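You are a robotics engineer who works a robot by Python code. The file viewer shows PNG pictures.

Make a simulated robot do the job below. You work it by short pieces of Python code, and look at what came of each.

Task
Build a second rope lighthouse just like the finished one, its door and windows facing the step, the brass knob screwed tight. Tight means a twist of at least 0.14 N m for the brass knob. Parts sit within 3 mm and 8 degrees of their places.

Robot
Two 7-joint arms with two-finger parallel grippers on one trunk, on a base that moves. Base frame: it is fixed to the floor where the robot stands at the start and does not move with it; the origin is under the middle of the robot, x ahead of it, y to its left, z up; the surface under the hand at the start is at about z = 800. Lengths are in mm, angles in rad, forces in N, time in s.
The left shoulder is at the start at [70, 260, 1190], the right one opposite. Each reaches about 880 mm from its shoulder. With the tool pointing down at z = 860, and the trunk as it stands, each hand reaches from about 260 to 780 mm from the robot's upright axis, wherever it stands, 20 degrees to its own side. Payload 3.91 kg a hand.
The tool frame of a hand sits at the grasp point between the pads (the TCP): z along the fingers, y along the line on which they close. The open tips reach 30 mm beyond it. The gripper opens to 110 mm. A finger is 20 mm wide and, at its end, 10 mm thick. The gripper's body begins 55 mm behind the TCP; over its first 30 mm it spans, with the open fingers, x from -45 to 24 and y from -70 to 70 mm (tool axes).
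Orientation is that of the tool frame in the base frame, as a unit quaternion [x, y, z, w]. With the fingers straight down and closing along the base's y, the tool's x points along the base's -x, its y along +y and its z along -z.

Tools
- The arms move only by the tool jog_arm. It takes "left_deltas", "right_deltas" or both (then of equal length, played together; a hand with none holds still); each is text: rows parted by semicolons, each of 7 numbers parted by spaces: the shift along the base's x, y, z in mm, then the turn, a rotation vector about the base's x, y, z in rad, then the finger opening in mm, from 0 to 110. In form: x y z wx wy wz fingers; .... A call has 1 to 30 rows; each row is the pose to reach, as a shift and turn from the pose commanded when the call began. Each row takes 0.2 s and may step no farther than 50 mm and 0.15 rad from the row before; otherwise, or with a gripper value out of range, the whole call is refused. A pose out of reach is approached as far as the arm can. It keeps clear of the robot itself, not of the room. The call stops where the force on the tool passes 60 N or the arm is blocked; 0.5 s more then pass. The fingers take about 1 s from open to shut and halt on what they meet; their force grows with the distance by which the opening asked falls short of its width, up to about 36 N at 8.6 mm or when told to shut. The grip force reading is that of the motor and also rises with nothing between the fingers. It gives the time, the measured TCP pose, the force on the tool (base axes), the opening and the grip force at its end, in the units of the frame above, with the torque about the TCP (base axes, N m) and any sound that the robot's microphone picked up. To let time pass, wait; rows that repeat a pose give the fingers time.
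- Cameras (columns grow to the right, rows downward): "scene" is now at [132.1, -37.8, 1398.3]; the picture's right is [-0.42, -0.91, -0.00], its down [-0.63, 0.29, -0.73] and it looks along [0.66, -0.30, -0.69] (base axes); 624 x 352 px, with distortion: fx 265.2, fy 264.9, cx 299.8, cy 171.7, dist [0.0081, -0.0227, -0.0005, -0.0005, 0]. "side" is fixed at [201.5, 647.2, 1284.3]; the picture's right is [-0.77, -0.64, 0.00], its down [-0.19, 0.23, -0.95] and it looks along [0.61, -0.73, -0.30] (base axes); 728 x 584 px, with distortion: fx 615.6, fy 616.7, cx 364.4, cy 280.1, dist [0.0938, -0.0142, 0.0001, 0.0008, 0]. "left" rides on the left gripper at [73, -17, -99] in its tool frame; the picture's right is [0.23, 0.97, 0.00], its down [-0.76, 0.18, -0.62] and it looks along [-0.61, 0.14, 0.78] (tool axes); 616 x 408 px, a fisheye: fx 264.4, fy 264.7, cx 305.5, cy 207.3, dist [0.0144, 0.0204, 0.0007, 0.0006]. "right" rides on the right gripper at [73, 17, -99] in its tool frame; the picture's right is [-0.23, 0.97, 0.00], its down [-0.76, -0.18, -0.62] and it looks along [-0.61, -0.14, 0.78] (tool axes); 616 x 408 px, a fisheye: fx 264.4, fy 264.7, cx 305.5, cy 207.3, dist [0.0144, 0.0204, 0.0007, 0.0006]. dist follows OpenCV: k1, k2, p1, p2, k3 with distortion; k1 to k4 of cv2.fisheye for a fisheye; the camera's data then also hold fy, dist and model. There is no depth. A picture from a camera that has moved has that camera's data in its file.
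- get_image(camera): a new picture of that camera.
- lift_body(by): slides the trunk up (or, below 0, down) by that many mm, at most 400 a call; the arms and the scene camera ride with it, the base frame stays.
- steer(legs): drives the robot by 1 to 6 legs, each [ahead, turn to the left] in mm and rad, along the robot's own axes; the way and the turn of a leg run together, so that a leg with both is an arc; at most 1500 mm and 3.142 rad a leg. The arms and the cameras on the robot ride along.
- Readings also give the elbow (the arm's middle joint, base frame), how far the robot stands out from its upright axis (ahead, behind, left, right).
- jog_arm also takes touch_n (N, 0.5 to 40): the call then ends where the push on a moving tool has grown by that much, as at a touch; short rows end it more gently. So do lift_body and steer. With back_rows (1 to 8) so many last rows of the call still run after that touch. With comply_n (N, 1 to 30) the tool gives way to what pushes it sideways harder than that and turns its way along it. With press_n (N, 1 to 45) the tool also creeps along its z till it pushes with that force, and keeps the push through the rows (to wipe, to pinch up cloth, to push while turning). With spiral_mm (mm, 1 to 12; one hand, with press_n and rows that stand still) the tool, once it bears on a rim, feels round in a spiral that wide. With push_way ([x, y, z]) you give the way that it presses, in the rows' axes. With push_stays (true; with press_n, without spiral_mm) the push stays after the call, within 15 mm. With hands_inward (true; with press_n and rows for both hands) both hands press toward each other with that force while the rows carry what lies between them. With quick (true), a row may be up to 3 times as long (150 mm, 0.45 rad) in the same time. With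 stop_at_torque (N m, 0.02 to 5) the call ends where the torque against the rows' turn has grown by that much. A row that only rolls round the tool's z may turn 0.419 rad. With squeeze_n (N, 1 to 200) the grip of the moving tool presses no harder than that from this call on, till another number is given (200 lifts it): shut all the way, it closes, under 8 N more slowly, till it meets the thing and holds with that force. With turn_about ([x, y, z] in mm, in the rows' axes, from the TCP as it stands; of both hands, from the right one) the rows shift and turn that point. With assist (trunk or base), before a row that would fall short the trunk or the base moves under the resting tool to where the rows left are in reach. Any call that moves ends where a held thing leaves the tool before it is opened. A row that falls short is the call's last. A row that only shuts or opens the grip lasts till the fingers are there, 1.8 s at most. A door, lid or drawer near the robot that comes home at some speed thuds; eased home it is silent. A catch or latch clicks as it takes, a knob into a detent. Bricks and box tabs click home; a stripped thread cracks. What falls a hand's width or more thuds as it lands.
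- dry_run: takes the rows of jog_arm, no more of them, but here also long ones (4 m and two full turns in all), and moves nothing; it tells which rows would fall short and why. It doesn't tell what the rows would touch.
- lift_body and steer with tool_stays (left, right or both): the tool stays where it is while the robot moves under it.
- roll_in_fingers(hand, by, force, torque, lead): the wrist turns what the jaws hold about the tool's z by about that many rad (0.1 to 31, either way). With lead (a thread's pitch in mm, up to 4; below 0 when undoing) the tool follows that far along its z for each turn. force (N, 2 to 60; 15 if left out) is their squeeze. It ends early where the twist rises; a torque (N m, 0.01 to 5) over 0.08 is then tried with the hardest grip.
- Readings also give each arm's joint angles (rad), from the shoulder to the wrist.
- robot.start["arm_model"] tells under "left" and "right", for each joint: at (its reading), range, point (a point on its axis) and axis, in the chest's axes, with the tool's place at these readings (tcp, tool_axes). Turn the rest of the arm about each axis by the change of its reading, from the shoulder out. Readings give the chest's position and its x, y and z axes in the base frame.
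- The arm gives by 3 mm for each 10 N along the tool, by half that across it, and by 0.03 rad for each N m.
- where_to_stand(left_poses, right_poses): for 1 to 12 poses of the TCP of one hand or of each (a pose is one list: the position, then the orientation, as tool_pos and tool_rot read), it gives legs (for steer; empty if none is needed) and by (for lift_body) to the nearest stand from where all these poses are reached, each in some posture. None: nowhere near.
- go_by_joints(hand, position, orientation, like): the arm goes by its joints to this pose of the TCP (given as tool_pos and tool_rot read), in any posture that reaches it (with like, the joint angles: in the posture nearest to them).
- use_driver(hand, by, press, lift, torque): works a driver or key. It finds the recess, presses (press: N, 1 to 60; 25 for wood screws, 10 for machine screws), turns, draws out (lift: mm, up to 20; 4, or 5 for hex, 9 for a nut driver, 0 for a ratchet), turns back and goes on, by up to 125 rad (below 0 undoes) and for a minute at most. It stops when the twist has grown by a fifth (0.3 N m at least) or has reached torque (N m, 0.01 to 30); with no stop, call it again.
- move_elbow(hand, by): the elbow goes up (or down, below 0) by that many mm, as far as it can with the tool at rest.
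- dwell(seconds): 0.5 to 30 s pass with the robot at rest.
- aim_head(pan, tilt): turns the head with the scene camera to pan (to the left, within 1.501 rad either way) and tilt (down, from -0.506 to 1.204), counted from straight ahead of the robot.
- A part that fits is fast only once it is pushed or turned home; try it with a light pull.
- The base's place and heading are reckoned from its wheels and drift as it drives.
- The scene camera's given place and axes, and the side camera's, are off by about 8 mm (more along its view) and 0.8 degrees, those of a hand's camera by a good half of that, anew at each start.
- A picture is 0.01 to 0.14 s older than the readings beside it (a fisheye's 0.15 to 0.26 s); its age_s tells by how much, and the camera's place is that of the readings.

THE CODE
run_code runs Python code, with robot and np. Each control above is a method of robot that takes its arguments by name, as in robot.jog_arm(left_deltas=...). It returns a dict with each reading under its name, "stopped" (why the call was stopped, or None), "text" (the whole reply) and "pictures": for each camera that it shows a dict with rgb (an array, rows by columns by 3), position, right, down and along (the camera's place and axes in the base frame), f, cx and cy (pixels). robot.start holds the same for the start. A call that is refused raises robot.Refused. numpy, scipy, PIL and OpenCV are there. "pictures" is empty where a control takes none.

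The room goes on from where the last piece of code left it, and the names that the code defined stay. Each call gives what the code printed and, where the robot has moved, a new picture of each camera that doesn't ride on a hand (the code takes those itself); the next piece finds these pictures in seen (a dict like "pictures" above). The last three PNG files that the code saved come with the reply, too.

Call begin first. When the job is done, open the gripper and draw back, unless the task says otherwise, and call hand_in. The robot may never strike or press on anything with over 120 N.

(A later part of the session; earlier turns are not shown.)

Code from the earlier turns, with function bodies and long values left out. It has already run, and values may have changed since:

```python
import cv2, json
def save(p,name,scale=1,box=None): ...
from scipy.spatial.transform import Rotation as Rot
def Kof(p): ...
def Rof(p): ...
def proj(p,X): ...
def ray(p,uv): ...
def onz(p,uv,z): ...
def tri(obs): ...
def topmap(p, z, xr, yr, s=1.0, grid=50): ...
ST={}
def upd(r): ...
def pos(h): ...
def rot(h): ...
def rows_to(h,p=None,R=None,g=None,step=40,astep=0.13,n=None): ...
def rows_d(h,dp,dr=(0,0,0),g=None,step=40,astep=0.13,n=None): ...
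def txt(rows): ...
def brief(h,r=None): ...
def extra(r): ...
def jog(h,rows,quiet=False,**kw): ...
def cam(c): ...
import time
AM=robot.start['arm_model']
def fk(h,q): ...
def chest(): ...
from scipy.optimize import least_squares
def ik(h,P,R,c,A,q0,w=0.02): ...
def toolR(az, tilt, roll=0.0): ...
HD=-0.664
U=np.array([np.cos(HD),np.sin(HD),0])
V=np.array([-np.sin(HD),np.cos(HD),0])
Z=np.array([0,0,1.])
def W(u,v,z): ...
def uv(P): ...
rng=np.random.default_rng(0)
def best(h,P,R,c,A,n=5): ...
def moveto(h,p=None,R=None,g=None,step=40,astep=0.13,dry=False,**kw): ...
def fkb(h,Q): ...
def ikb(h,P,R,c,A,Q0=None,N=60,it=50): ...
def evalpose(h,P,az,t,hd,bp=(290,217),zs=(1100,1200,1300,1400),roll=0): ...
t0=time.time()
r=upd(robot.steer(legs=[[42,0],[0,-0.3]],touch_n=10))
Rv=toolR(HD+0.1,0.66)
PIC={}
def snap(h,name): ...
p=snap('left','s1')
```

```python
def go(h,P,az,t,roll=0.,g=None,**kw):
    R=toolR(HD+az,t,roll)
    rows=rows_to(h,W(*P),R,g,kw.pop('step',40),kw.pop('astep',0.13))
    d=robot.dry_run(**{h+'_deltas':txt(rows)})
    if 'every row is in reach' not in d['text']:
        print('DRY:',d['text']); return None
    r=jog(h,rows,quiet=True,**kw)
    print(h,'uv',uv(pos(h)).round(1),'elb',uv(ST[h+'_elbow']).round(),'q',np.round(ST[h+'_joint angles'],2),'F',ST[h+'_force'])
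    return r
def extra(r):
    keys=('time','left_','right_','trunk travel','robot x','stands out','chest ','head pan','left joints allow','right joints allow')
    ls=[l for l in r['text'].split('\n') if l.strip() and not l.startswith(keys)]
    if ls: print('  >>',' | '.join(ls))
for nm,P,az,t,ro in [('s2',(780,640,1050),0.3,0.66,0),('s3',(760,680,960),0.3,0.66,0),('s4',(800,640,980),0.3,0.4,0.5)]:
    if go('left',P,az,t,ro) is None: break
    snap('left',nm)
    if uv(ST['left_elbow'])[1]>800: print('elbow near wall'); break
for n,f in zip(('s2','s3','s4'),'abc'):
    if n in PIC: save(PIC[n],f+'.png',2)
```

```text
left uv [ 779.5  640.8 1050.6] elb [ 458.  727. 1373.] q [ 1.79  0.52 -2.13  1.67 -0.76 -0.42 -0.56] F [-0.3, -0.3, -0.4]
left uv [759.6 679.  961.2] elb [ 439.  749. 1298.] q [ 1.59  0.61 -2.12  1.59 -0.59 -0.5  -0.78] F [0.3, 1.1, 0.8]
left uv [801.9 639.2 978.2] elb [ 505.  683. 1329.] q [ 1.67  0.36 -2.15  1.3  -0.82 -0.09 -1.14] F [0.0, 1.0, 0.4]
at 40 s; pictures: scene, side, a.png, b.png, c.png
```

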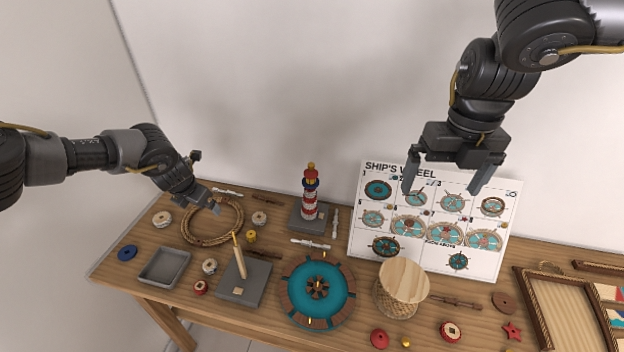

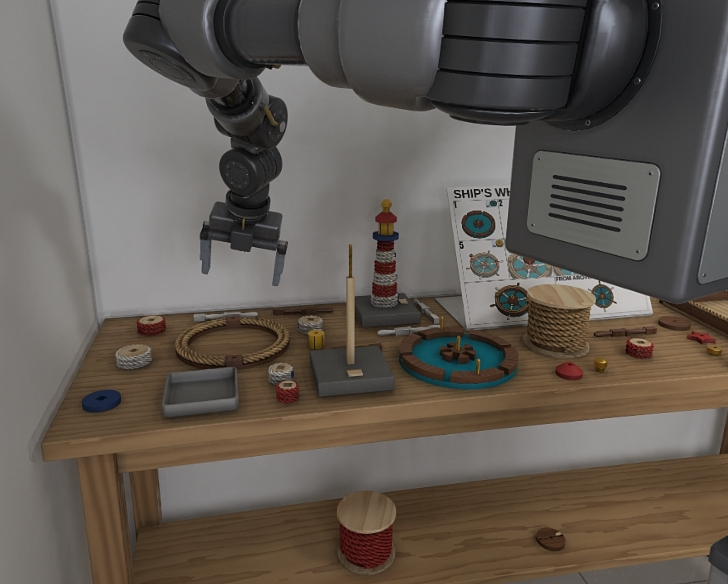

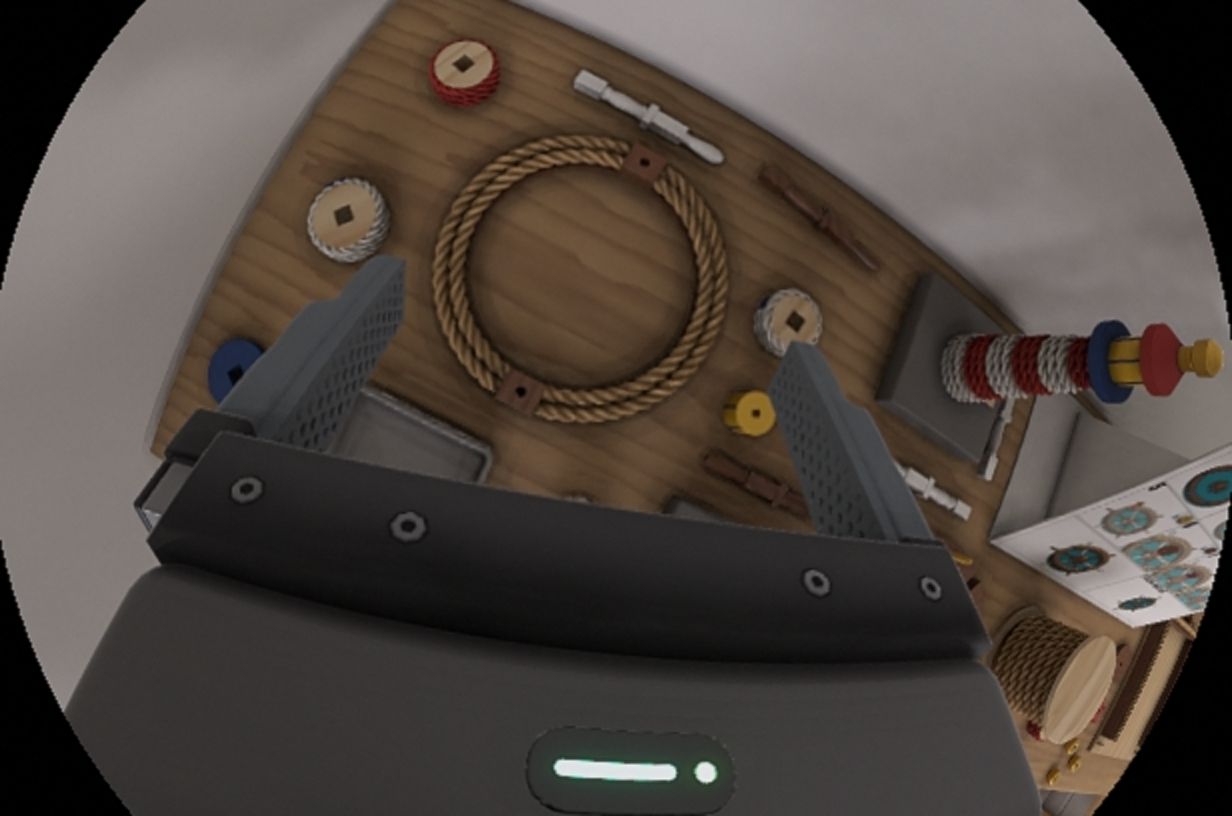

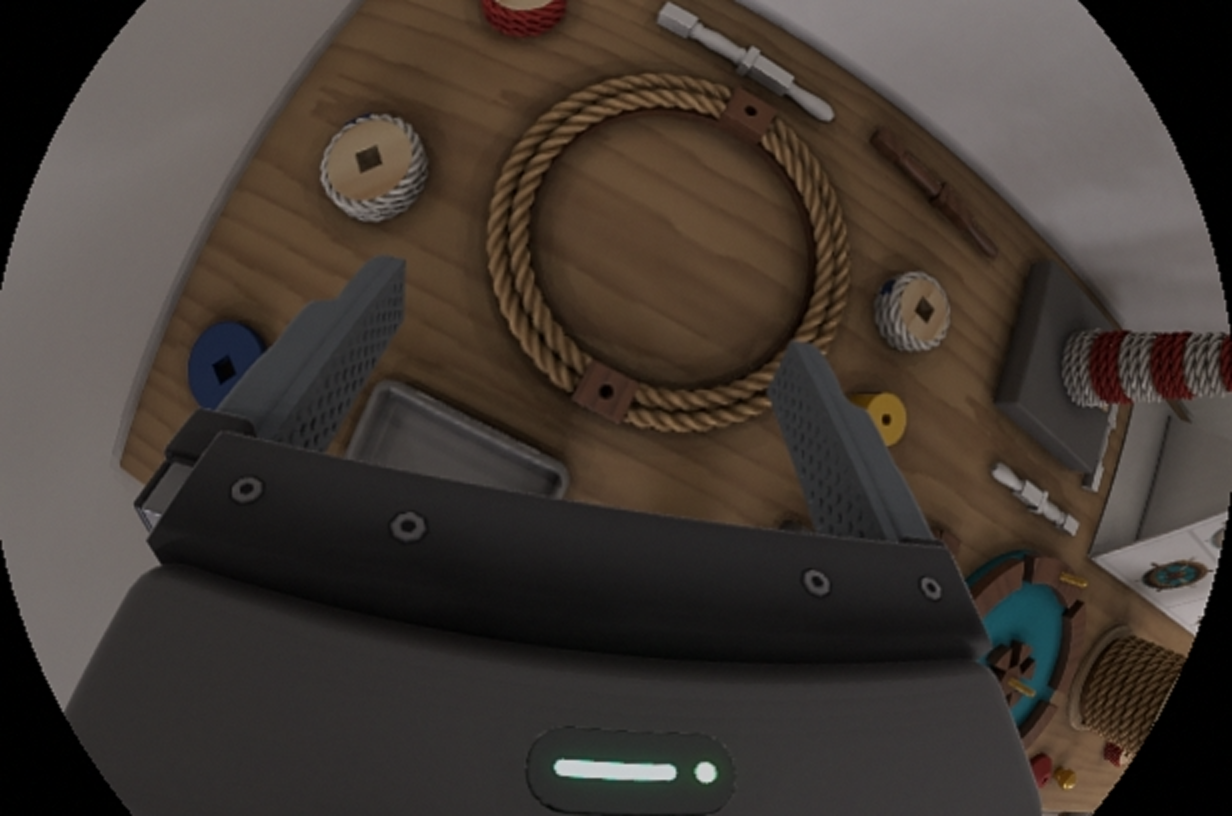

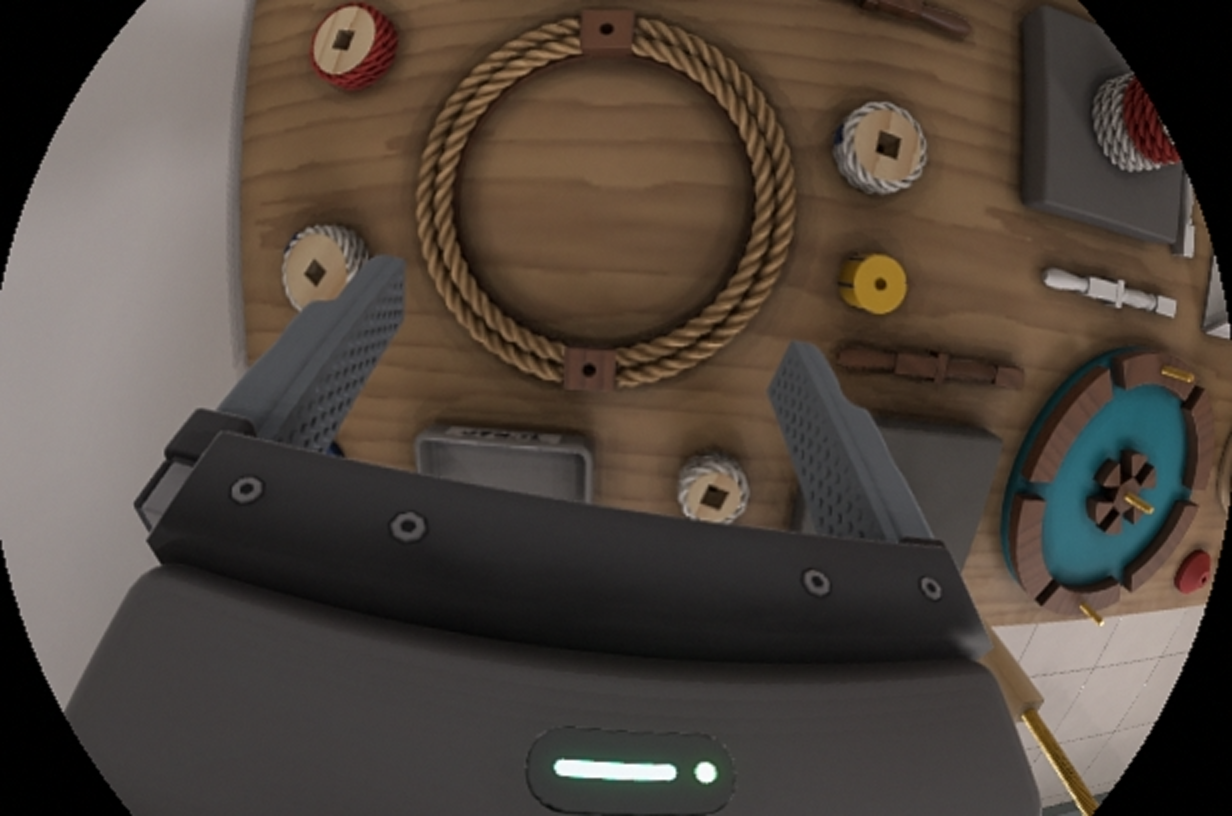

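```python
for nm,P,az,t,ro in [('s5',(800,660,980),0.3,0.3,-0.7),('s6',(790,680,1000),0.3,0.1,-1.6),('s7',(760,660,1000),0.3,0.2,-0.3),('s8',(760,660,1000),0.3,0.2,1.3),('s9',(740,650,1000),0.3,0.15,2.2)]:
    if go('left',P,az,t,ro) is None: break
    snap('left',nm)
    if uv(ST['left_elbow'])[1]>800: print('elbow near wall'); break
ims=[PIC[n]['rgb'] for n in('s5','s6','s7','s8','s9') if n in PIC]
while len(ims)<6: ims.append(ims[0]*0)
save(np.vstack([np.hstack(ims[:2]),np.hstack(ims[2:4]),np.hstack(ims[4:])]),'a.png',1.2)
```

```text
left uv [798.2 661.7 980.8] elb [ 500.  687. 1297.] q [ 1.55  0.39 -1.84  1.1  -1.08 -0.08 -0.21] F [0.4, -0.3, 0.3]
left uv [789.9 679.8 998.3] elb [ 533.  646. 1307.] q [ 1.59  0.25 -1.92  0.74 -1.25  0.22  0.51] F [1.1, 0.7, 0.2]
left uv [ 760.7  661.1 1002.2] elb [ 492.  699. 1341.] q [ 1.71  0.41 -2.08  1.27 -1.03  0.11 -0.44] F [0.9, -0.1, -0.3]
left uv [ 758.8  661.4 1001. ] elb [ 496.  687. 1362.] q [ 1.77  0.38 -2.24  1.31 -0.91  0.17 -1.95] F [0.0, -0.5, -0.4]
left uv [739.5 647.9 998.4] elb [ 497.  684. 1372.] q [ 1.82  0.36 -2.31  1.38 -0.88  0.22 -2.78] F [0.3, -0.7, -0.3]
at 56 s; pictures: scene, side, a.png
```

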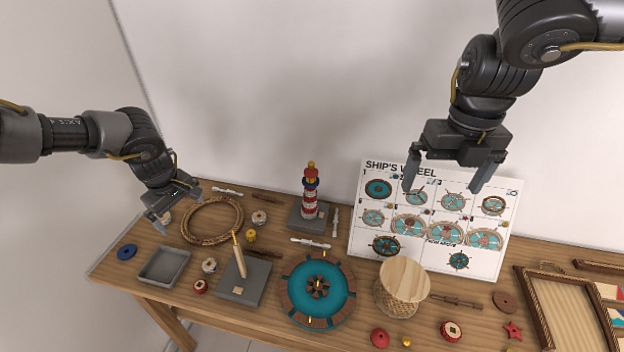

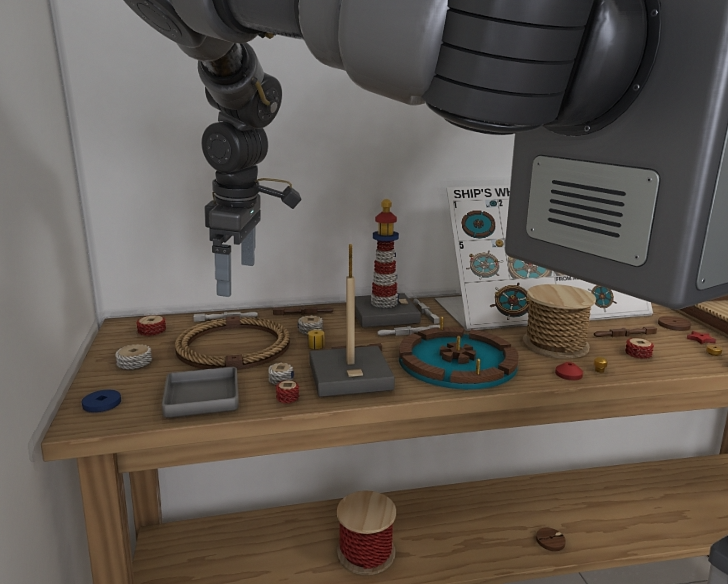

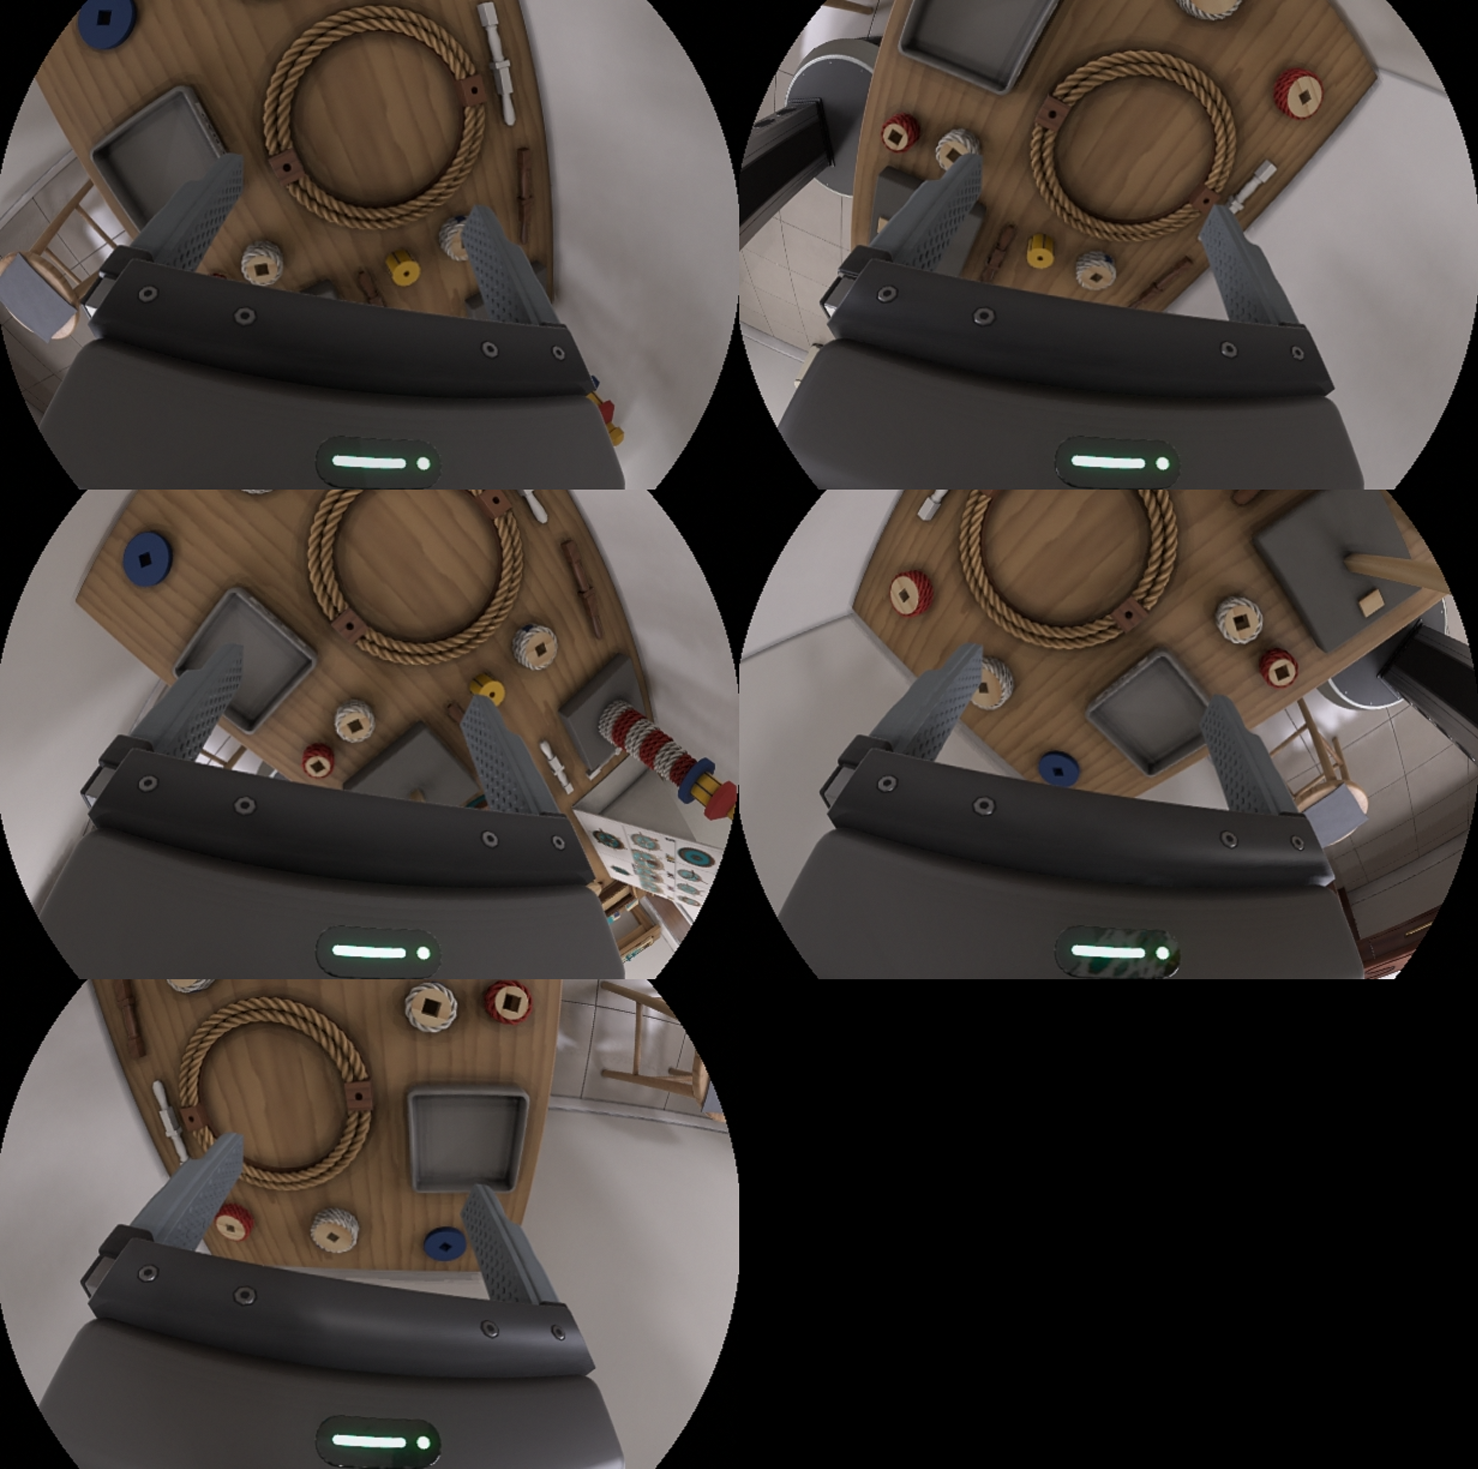

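```python
def gmask(h):
    m=np.ones((408,616),np.uint8)*255
    if h=='left':
        polys=[[(0,408),(20,330),(62,240),(80,205),(103,198),(140,150),(165,140),(188,122),(208,124),(208,165),(172,222),(402,262),(378,195),(394,165),(412,167),(440,205),(470,265),(480,270),(505,325),(530,408)]]
    else:
        polys=[[(90,408),(112,340),(130,280),(145,275),(172,215),(198,180),(218,180),(230,205),(205,284),(440,248),(400,180),(400,138),(422,137),(455,165),(490,228),(512,230),(528,300),(565,408)]]
    cv2.fillPoly(m,[np.array(p,np.int32) for p in polys],0)
    yy,xx=np.mgrid[:408,:616]; m[np.hypot(xx-305.5,yy-207.3)>300]=0
    return m
GM={h:gmask(h) for h in('left','right')}
def uvmap(p,z,ur,vr,s=1.,img=None,interp=cv2.INTER_CUBIC):
    us=np.arange(ur[1],ur[0],-1/s); vs=np.arange(vr[1],vr[0],-1/s)
    uu,vv=np.meshgrid(us,vs,indexing='ij'); X=uu[...,None]*U+vv[...,None]*V+z*Z
    px=np.nan_to_num(proj(p,X),nan=-10).astype(np.float32)
    return cv2.remap(p['rgb'] if img is None else img,px[...,0],px[...,1],interp)
def gridon(im,ur,vr,s,grid):
    im=np.ascontiguousarray(im); ov=im.copy()
    for x in np.arange(np.ceil(ur[0]/grid)*grid,ur[1],grid):
        r_=int(round((ur[1]-x)*s)); cv2.line(ov,(0,r_),(im.shape[1],r_),(0,255,0),1)
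        for i_ in(im,ov): cv2.putText(i_,str(int(x)),(2,r_-2),0,0.4,(255,255,0),1)
    for y in np.arange(np.ceil(vr[0]/grid)*grid,vr[1],grid):
        c_=int(round((vr[1]-y)*s)); cv2.line(ov,(c_,0),(c_,im.shape[0]),(0,255,0),1)
        for i_ in(im,ov): cv2.putText(i_,str(int(y)),(c_+2,12),0,0.4,(255,255,0),1)
    return cv2.addWeighted(im,0.75,ov,0.25,0)
sift=cv2.SIFT_create(contrastThreshold=0.015)
def feats(p,z,ur,vr,s=1.5):
    im=uvmap(p,z,ur,vr,s); m=uvmap(p,z,ur,vr,s,GM[p['hand']],cv2.INTER_NEAREST); m=cv2.erode(m,np.ones((15,15),np.uint8))
    g=cv2.cvtColor(im,cv2.COLOR_RGB2GRAY)
    k,d=sift.detectAndCompute(g,m)
    xy=np.array([q.pt for q in k])-0.25
    X=(ur[1]-xy[:,1]/s)[:,None]*U+(vr[1]-xy[:,0]/s)[:,None]*V+z*Z
    return X,proj(p,X),d
def tracks(names,z,ur,vr,maxd=25):
    F={n:feats(PIC[n],z,ur,vr) for n in names}
    par={}
    def find(a):
        while par.setdefault(a,a)!=a: a=par[a]
        return a
    for i,a in enumerate(names):
        for b in names[i+1:]:
            Xa,pa,da=F[a];Xb,pb,db=F[b]
            D=np.sqrt(np.maximum((da**2).sum(1)[:,None]+(db**2).sum(1)[None]-2*da@db.T,0))
            D[np.linalg.norm(Xa[:,None]-Xb[None],axis=2)>maxd]=1e4
            j=D.argmin(1); s=np.sort(D,1); back=D.argmin(0)
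            for k in np.where((s[:,0]<0.65*s[:,1])&(s[:,0]<220)&(back[j]==np.arange(len(j))))[0]:
                par[find((a,k))]=find((b,j[k]))
    G={}
    for k in list(par): G.setdefault(find(k),[]).append(k)
    T=[];seen_=set()
    for g in G.values():
        if len(g)>=3 and len({n for n,_ in g})==len(g):
            key=tuple(sorted((n,tuple(F[n][1][k].round(1))) for n,k in g))[0]
            if key in seen_: continue
            seen_.add(key); T.append([(n,F[n][1][k]) for n,k in g])
    return T
names=['s%d'%i for i in range(1,10)]
T=tracks(names,820,(570,1020),(380,900)); print(len(T),np.bincount([len(t) for t in T]))
# nominal camera in the tool frame, from each picture
for n in names:
    p=PIC[n]; Ri=p['tR'].inv(); print(n,Ri.apply(p['raw']['position']-p['tp']).round(1),Ri.apply(p['raw']['along']).round(4),Ri.apply(p['raw']['right']).round(4),p['base'],p['age_s'])
```

```text
328 [  0   0   0 173  78  46  20   8   2   1]
s1 [ 71.7 -17.1 -98.7] [-0.6073  0.1399  0.782 ] [0.2273 0.9739 0.0023] [293.9, -2.0, -0.298] 0.195
s2 [ 72.  -15.6 -98.9] [-0.6056  0.1413  0.7831] [ 2.267e-01  9.740e-01 -3.000e-04] [293.9, -2.0, -0.298] 0.188
s3 [ 72.3 -15.9 -97.9] [-0.609   0.1404  0.7807] [0.2273 0.9739 0.002 ] [293.9, -2.0, -0.298] 0.181
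s4 [ 71.8 -16.4 -99.1] [-0.6081  0.1416  0.7812] [0.2285 0.9737 0.0014] [293.9, -2.0, -0.298] 0.191
s5 [ 72.4 -17.4 -98.5] [-0.6057  0.1429  0.7828] [ 0.228   0.9737 -0.0013] [293.9, -2.0, -0.298] 0.181
s6 [ 73.2 -17.7 -99.2] [-0.6066  0.1385  0.7829] [0.2261 0.9741 0.0028] [293.9, -2.0, -0.298] 0.188
s7 [ 71.7 -17.3 -97.9] [-0.6068  0.1414  0.7822] [ 2.267e-01  9.739e-01 -2.000e-04] [293.9, -2.0, -0.298] 0.194
s8 [ 74.7 -15.6 -97. ] [-0.6085  0.1432  0.7805] [ 0.2271  0.9739 -0.0016] [293.9, -2.0, -0.298] 0.182
s9 [ 73.6 -17.  -98.2] [-0.6072  0.1423  0.7817] [ 2.275e-01  9.738e-01 -6.000e-04] [293.9, -2.0, -0.298] 0.207
at 56 s; pictures: none, as the robot has not moved
```

```python
CAL={'left':np.zeros(6),'right':np.zeros(6)}
def corr(p,cal,dv=None):
    R0=np.array([p['raw']['right'],p['raw']['down'],p['raw']['along']]).T
    R0=Rot.from_matrix(R0); o=p['raw']['position']+R0.apply(cal[:3]); R=R0*Rot.from_rotvec(cal[3:6])
    if dv is not None: o=o+dv[:3]; R=Rot.from_rotvec(dv[3:])*R
    M=R.as_matrix(); q=dict(p); q['position']=o; q['right'],q['down'],q['along']=M.T
    return q
def camdirs(p,uvs):
    q=dict(p); q['right'],q['down'],q['along']=np.eye(3); return ray(q,uvs)
def BA(names,T,cal0,sp=0.7,sr=0.002,fixcal=False,iters=3,verbose=True):
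    idx={n:i for i,n in enumerate(names)}
    ti=np.array([k for k,t in enumerate(T) for _ in t]); vi=np.array([idx[n] for t in T for n,_ in t]); px=np.array([q for t in T for _,q in t])
    dc=np.zeros((len(ti),3))
    for n in names: dc[vi==idx[n]]=camdirs(PIC[n],px[vi==idx[n]])
    w=np.ones(len(ti))
    def model(x):
        cal=cal0 if fixcal else x[:6]
        Q=[corr(PIC[n],cal,x[6+6*i:12+6*i]) for i,n in enumerate(names)]
        O=np.array([q['position'] for q in Q])[vi]; Rm=np.array([Rof(q) for q in Q])[vi]
        d=np.einsum('ni,nij->nj',dc,Rm); M=(np.eye(3)-d[:,:,None]*d[:,None,:])*(w[:,None,None]+1e-6)
        A=np.zeros((len(T),3,3));b=np.zeros((len(T),3)); np.add.at(A,ti,M); np.add.at(b,ti,np.einsum('nij,nj->ni',M,O))
        X=np.linalg.solve(A,b[...,None])[...,0]
        v=X[ti]-O; v/=np.linalg.norm(v,axis=1)[:,None]
        return (v-d)*264,X
    def f(x):
        e,_=model(x); dv=x[6:].reshape(-1,6)
        return np.r_[(e*np.sqrt(w)[:,None]).ravel()/0.4,(dv[:,:3]/sp).ravel(),(dv[:,3:]/sr).ravel(),x[:3]/5,x[3:6]/0.01]
    x=np.r_[cal0,np.zeros(6*len(names))]
    for it in range(iters):
        x=least_squares(f,x,x_scale=np.tile([1,1,1,.003,.003,.003],len(names)+1),max_nfev=15).x
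        e,X=model(x); en=np.linalg.norm(e,axis=1); w=1/(1+(en/0.6)**2)**2
    if verbose:
        print('cal',x[:3].round(2),x[3:6].round(4),'median px',np.median(en).round(2))
        for i,n in enumerate(names): print(n,x[6+6*i:9+6*i].round(2),x[9+6*i:12+6*i].round(4),(vi==i).sum())
    return x,X,en,ti
x,X,en,ti=BA(names,T,np.zeros(6),iters=4)
print(np.histogram(X[:,2],np.arange(790,850,2)))
```

```text
cal [3.16 2.15 1.15] [-0.0099  0.0023 -0.0027] median px 0.22
s1 [ 0.23 -0.18 -0.05] [-0.0008  0.     -0.0007] 139
s2 [-0.04  0.15 -0.31] [0.0008 0.0009 0.0001] 188
s3 [ 0.22  0.56 -0.04] [ 0.0008 -0.0012 -0.0001] 176
s4 [-0.2  -0.44  0.16] [-0.0006 -0.0002 -0.0003] 137
s5 [ 0.12  0.07 -0.58] [0.0002 0.     0.0005] 151
s6 [ 0.21 -0.01  0.2 ] [-0.0006 -0.0004  0.0015] 134
s7 [-0.39 -0.19  0.18] [-0.      0.001   0.0003] 133
s8 [-0.05 -0.01  0.25] [-0.     -0.0005 -0.0007] 114
s9 [-0.1   0.04  0.2 ] [ 0.0003 -0.     -0.0002] 90
(array([ 2,  1,  2,  4, 12, 13, 16, 12, 19, 14, 28, 33, 45, 38,  5,  6, 25,
       11,  0,  3,  2,  4,  1,  0,  2,  0,  0,  4,  0]), array([790, 792, 794, 796, 798, 800, 802, 804, 806, 808, 810, 812, 814,
       816, 818, 820, 822, 824, 826, 828, 830, 832, 834, 836, 838, 840,
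       842, 844, 846, 848]))
at 56 s; pictures: none, as the robot has not moved
```

```python
CAL['left']=x[:6].copy()
for i,n in enumerate(names): PIC[n].update(corr(PIC[n],CAL['left'],x[6+6*i:12+6*i]))
def snap(h,name):
    upd(robot.dwell(seconds=0.6))
    p=cam(h); p['tp']=pos(h); p['tR']=rot(h); p['hand']=h; p['base']=list(ST['robot x, y, heading']); p['raw']={k:np.array(p[k],float) for k in('position','right','down','along')}
    p.update(corr(p,CAL[h])); PIC[name]=p; return p
ur,vr=(560,1040),(380,920)
save(gridon(uvmap(PIC['s1'],824,ur,vr,2),ur,vr,2,50),'a.png')
def mosaic(items,ncol,name,sc=1):
    H=max(i.shape[0] for i in items);Wd=max(i.shape[1] for i in items);nr=int(np.ceil(len(items)/ncol))
    o=np.zeros((nr*(H+4),ncol*(Wd+4),3),np.uint8)
    for k,i in enumerate(items): o[(k//ncol)*(H+4):(k//ncol)*(H+4)+i.shape[0],(k%ncol)*(Wd+4):(k%ncol)*(Wd+4)+i.shape[1]]=i
    save(o,name,sc)
def patch(p,c,z,r=40,s=5,grid=10,gain=1.3):
    ur=(c[0]-r,c[0]+r);vr=(c[1]-r,c[1]+r); im=np.clip(uvmap(p,z,ur,vr,s)*float(gain),0,255).astype(np.uint8)
    return gridon(im,ur,vr,s,grid) if grid else im
mosaic([patch(PIC[n],c,824,grid=20) for c,ns in [((800,820),('s2','s3','s9')),((940,805),('s2','s4','s6')),((885,505),('s1','s4','s7'))] for n in ns],3,'b.png')
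mosaic([patch(PIC[n],c,824,grid=20) for c,ns in [((685,580),('s1','s8','s9')),((625,575),('s1','s8','s9')),((810,505),('s1','s4','s6'))] for n in ns],3,'c.png')
```

```text
at 56 s; pictures: a.png, b.png, c.png
```

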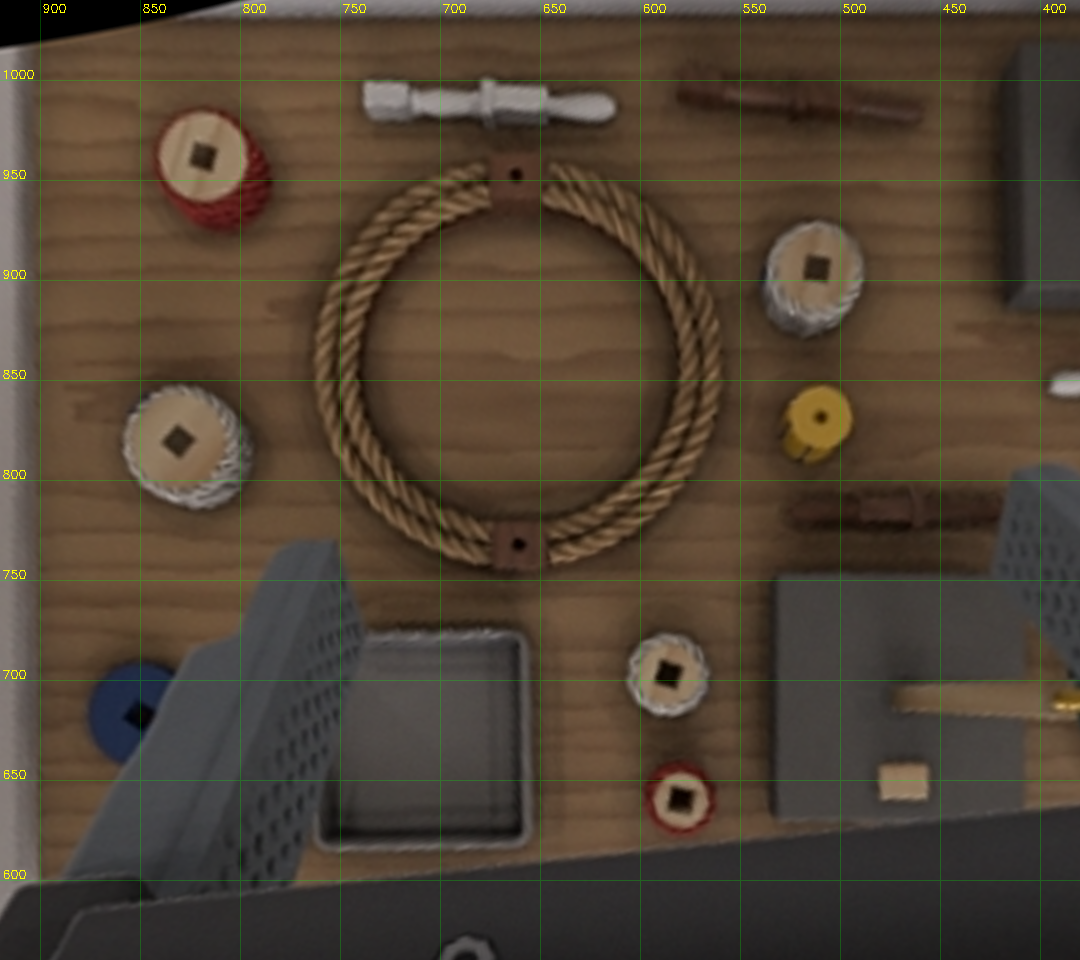

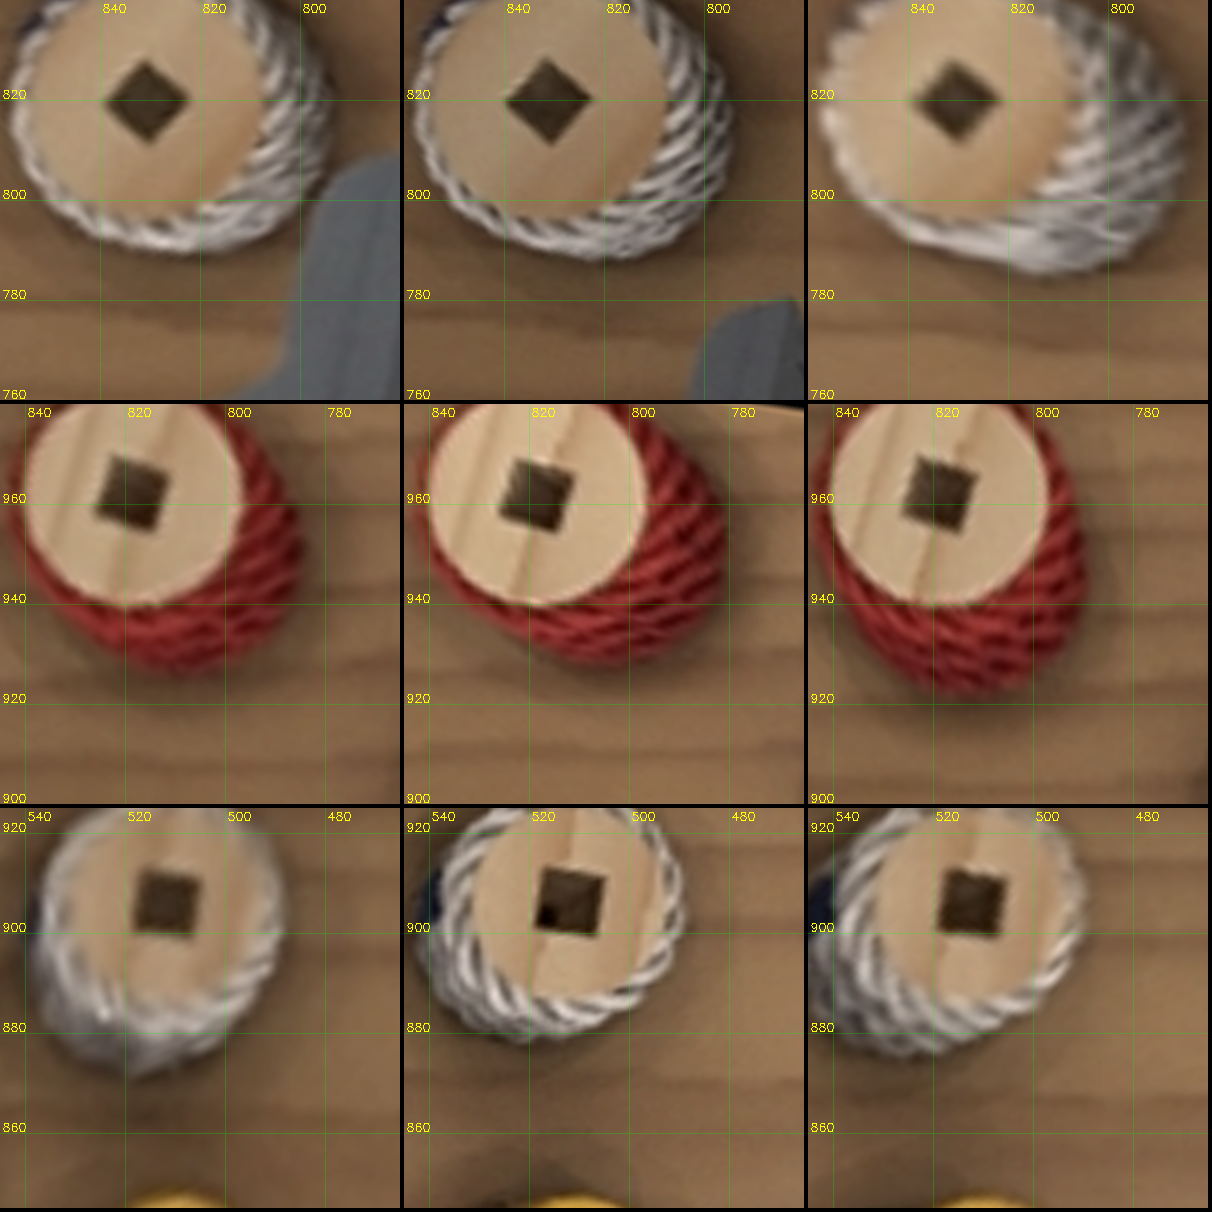

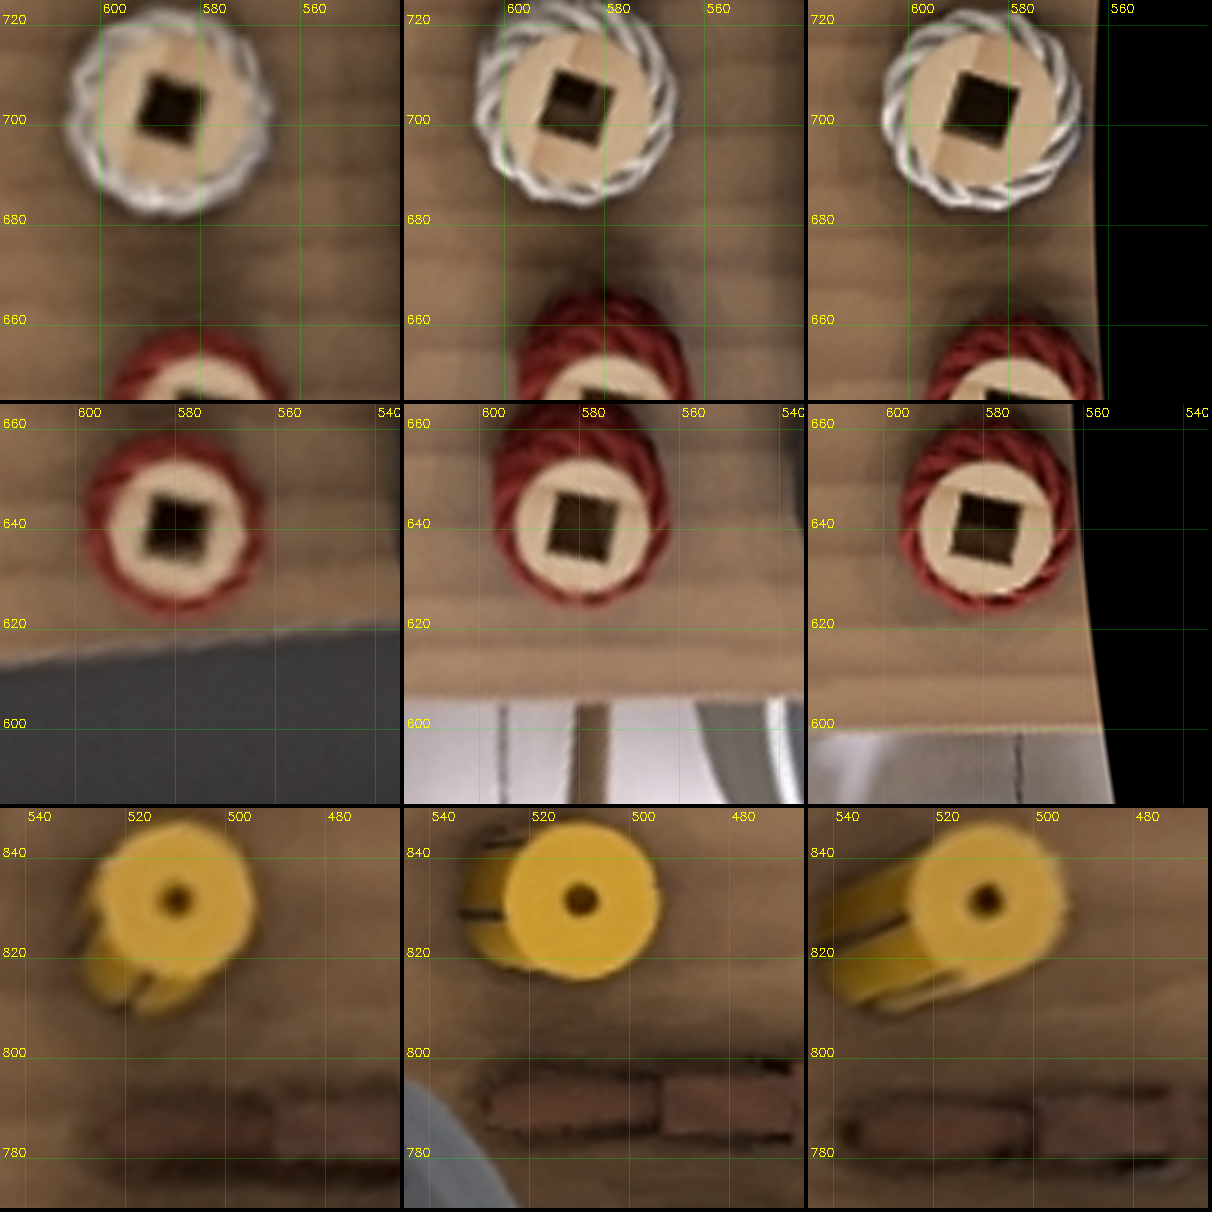

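```python
go('left',(730,640,1050),0.0,0.3,0.3)
go('left',(680,560,1090),-0.6,0.8,0.0); snap('left','p1')
save(PIC['p1'],'a.png',2)
```

```text
left uv [ 731.1  640.8 1051.2] elb [ 447.  739. 1358.] q [ 1.76  0.59 -1.92  1.58 -1.08 -0.02 -1.23] F [-0.2, 0.5, 0.4]
left uv [ 679.1  558.6 1089.6] elb [ 336.  807. 1316.] q [ 1.62  0.93 -1.78  2.04 -0.6  -0.14 -1.52] F [0.1, -0.2, -0.1]
at 61 s; pictures: scene, side, a.png
```

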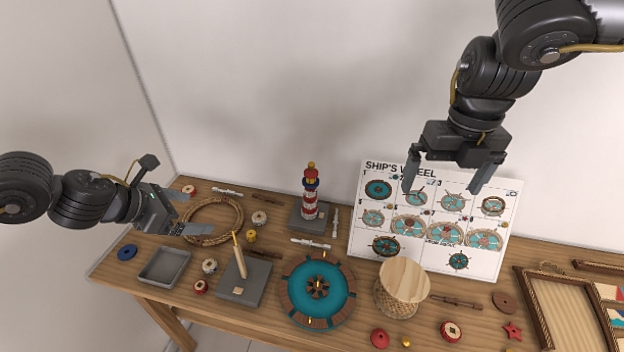

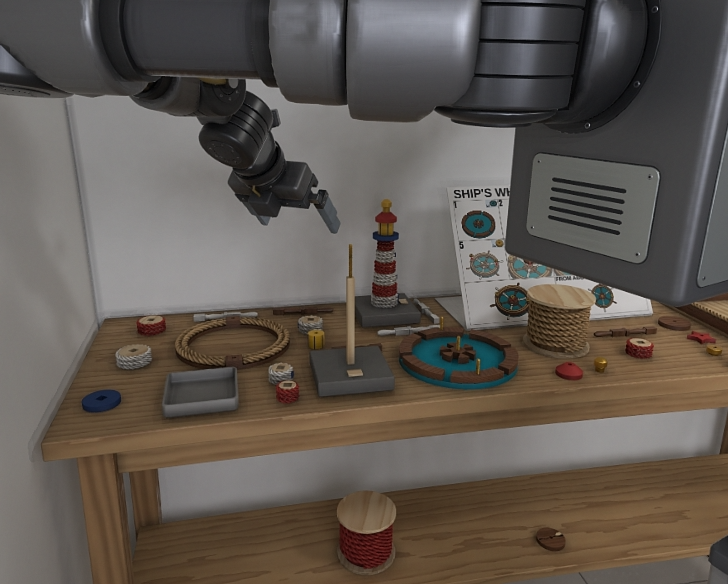

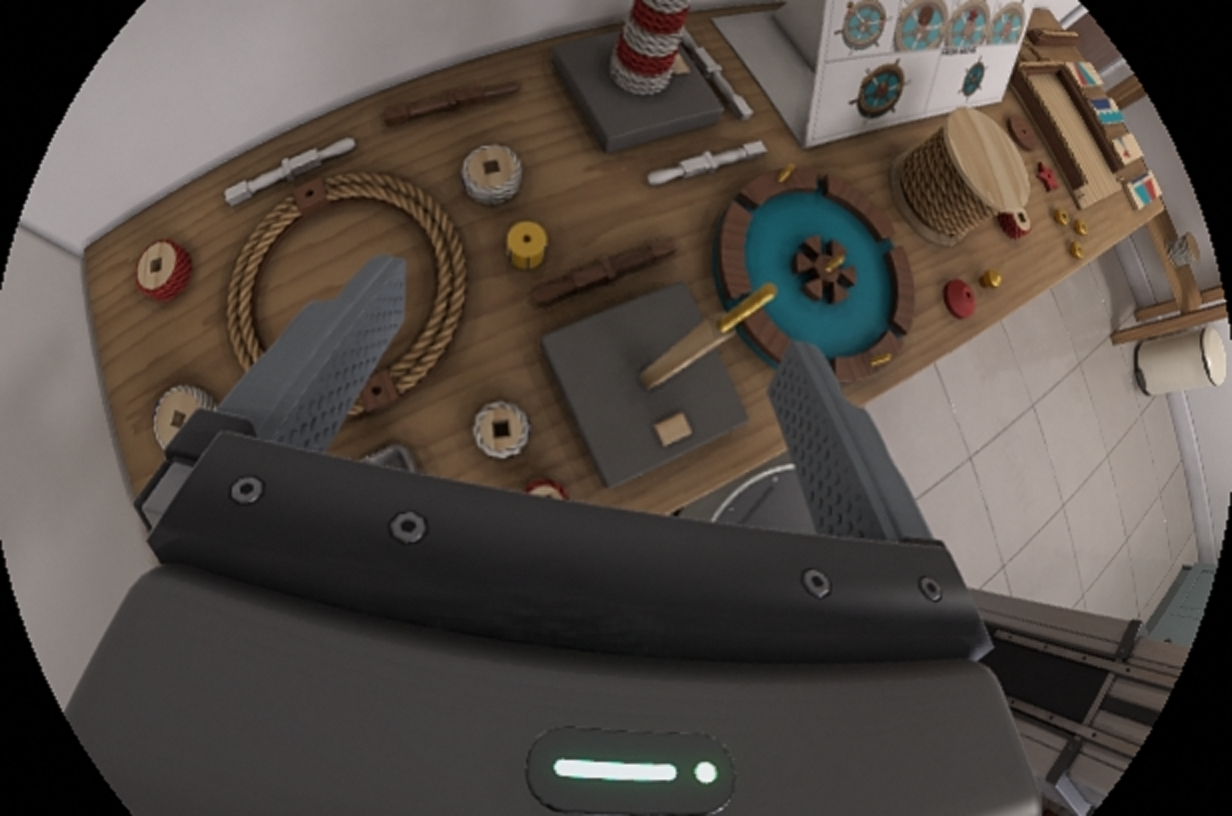

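```python
r=upd(robot.move_elbow(hand='left',by=90)); extra(r); print(uv(ST['left_elbow']).round(),ST['left_joint angles'],uv(pos('left')).round(1),ST['chest position'])
def forecast(h,rows,q=None,P0=None,R0=None):
    c,A=chest(); q=np.array(ST[h+'_joint angles'] if q is None else q); P0=pos(h) if P0 is None else P0; R0=rot(h) if R0 is None else R0; E=[];M=[]
    for r_ in rows:
        Q,err,mg,pts=ikb(h,P0+np.array(r_[:3]),Rot.from_rotvec(r_[3:6])*R0,c,A,Q0=q,it=8); q=Q[0]; E.append(pts[0]); M.append(mg[0])
    return q,np.array(E),np.array(M)
EVMAX=805
def go(h,P,az,t,roll=0.,g=None,**kw):
    return goR(h,W(*P),toolR(HD+az,t,roll),g,**kw)
def goR(h,P,R,g=None,**kw):
    rows=rows_to(h,P,R,g,kw.pop('step',40),kw.pop('astep',0.13)); evmax=kw.pop('evmax',EVMAX)
    d=robot.dry_run(**{h+'_deltas':txt(rows)})
    if 'every row is in reach' not in d['text']:
        print('DRY:',d['text']); raise RuntimeError('not in reach')
    q,E,M=forecast(h,rows)
    if (E[:,3:6]@V).max()>max(evmax,uv(ST[h+'_elbow'])[1]+3): print('forecast elbow v',(E[:,3]@V).round()); raise RuntimeError('elbow')
    r=jog(h,rows,quiet=True,**kw)
    print(h,'uv',uv(pos(h)).round(1),'elb',uv(ST[h+'_elbow']).round(),'fc',uv(E[-1,3]).round(),'q',np.round(ST[h+'_joint angles'],2),'F',ST[h+'_force'],'w',ST[h+'_width'])
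    if r['stopped'] and 'touch_n' not in kw: raise RuntimeError('stopped')
    return r
go('left',(680,495,1075),-0.3,0.8,0.0); snap('left','p2'); save(PIC['p2'],'a.png',2)
```

```text
[ 364.  783. 1405.] [2.012, 0.778, -2.433, 2.051, -0.166, -0.105, -1.415] [ 679.4  558.9 1088.8] [297.4, -0.2, 1309.0]
left uv [ 680.4  494.1 1074.5] elb [ 425.  754. 1382.] fc [ 437.  733. 1416.] q [ 1.85  0.63 -2.2   2.22 -0.42 -0.62 -0.99] F [-0.6, 0.1, -1.0] w 109.9
at 64 s; pictures: scene, side, a.png
```

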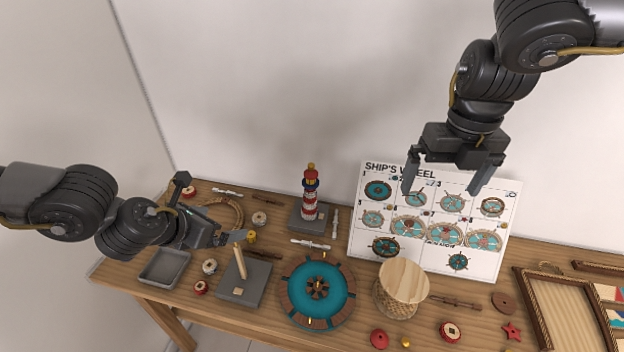

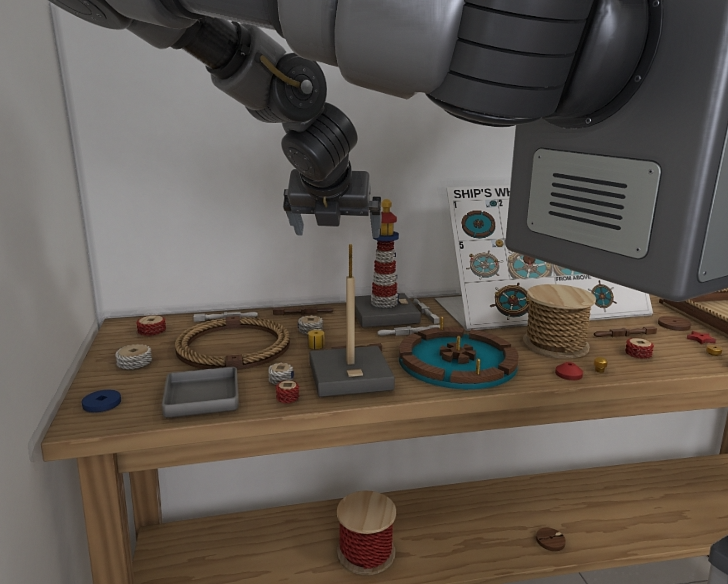

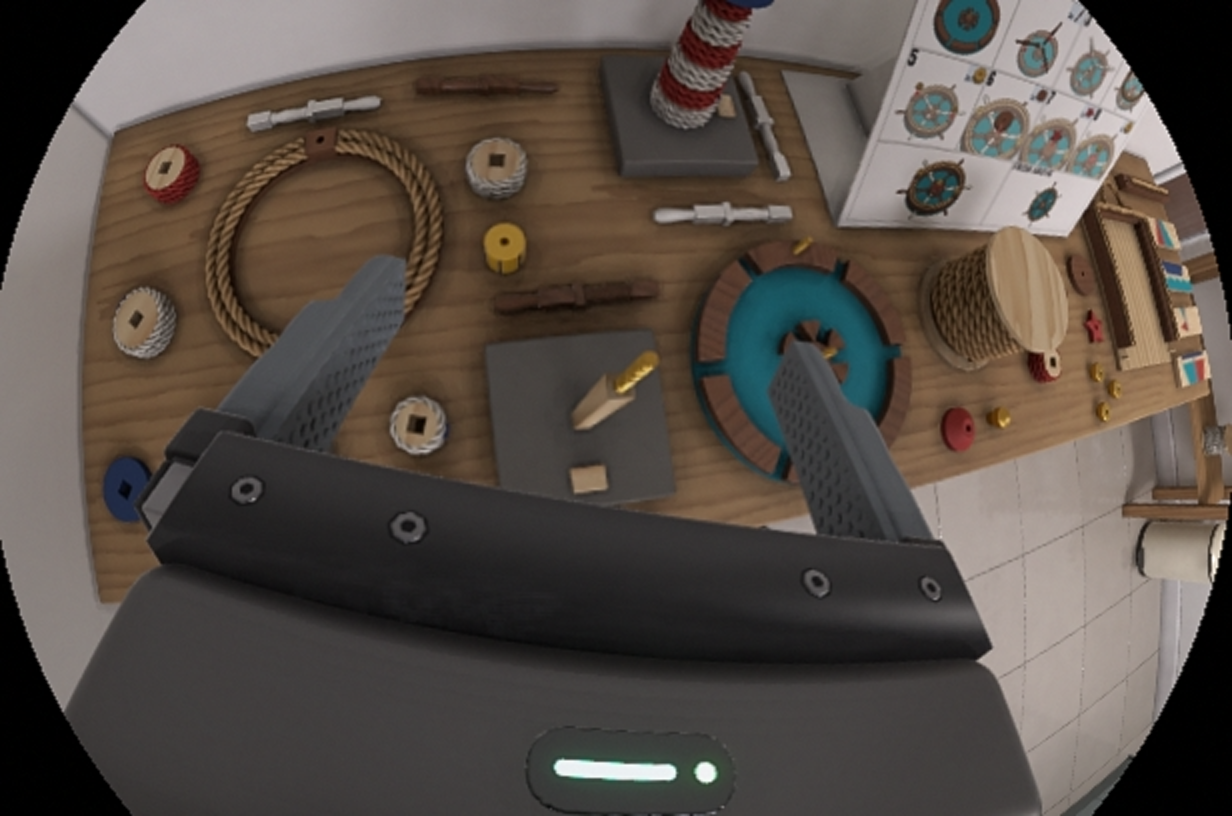

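```python
X,e=tri([(PIC['p1'],(769/2-.25,291/2-.25)),(PIC['p2'],(649/2-.25,360/2-.25))]); print('tip',uv(X).round(1),e)
X,e=tri([(PIC['p1'],(724/2-.25,326/2-.25)),(PIC['p2'],(621/2-.25,386/2-.25))]); print('shoulder',uv(X).round(1),e)
X,e=tri([(PIC['p1'],(542/2-.25,339/2-.25)),(PIC['p2'],(487/2-.25,347/2-.25)),(PIC['s1'],(657/2-.25,355/2-.25))]); print('corner',uv(X).round(1),e)
mosaic([patch(PIC[n],(690,470),824,80,3.5,20,1.5) for n in('p1','p2','s1','s8')],2,'a.png')
```

```text
tip [ 691.3  470.9 1034.3] [array([-0., -0.]), array([-0.,  0.])]
shoulder [690.7 471.  985.4] [array([-0. , -0.1]), array([-0. ,  0.2])]
corner [752.1 529.4 827.6] [array([ 0.2, -0.6]), array([ 0.2, -0.5]), array([-0.8,  0.6])]
at 64 s; pictures: a.png
```

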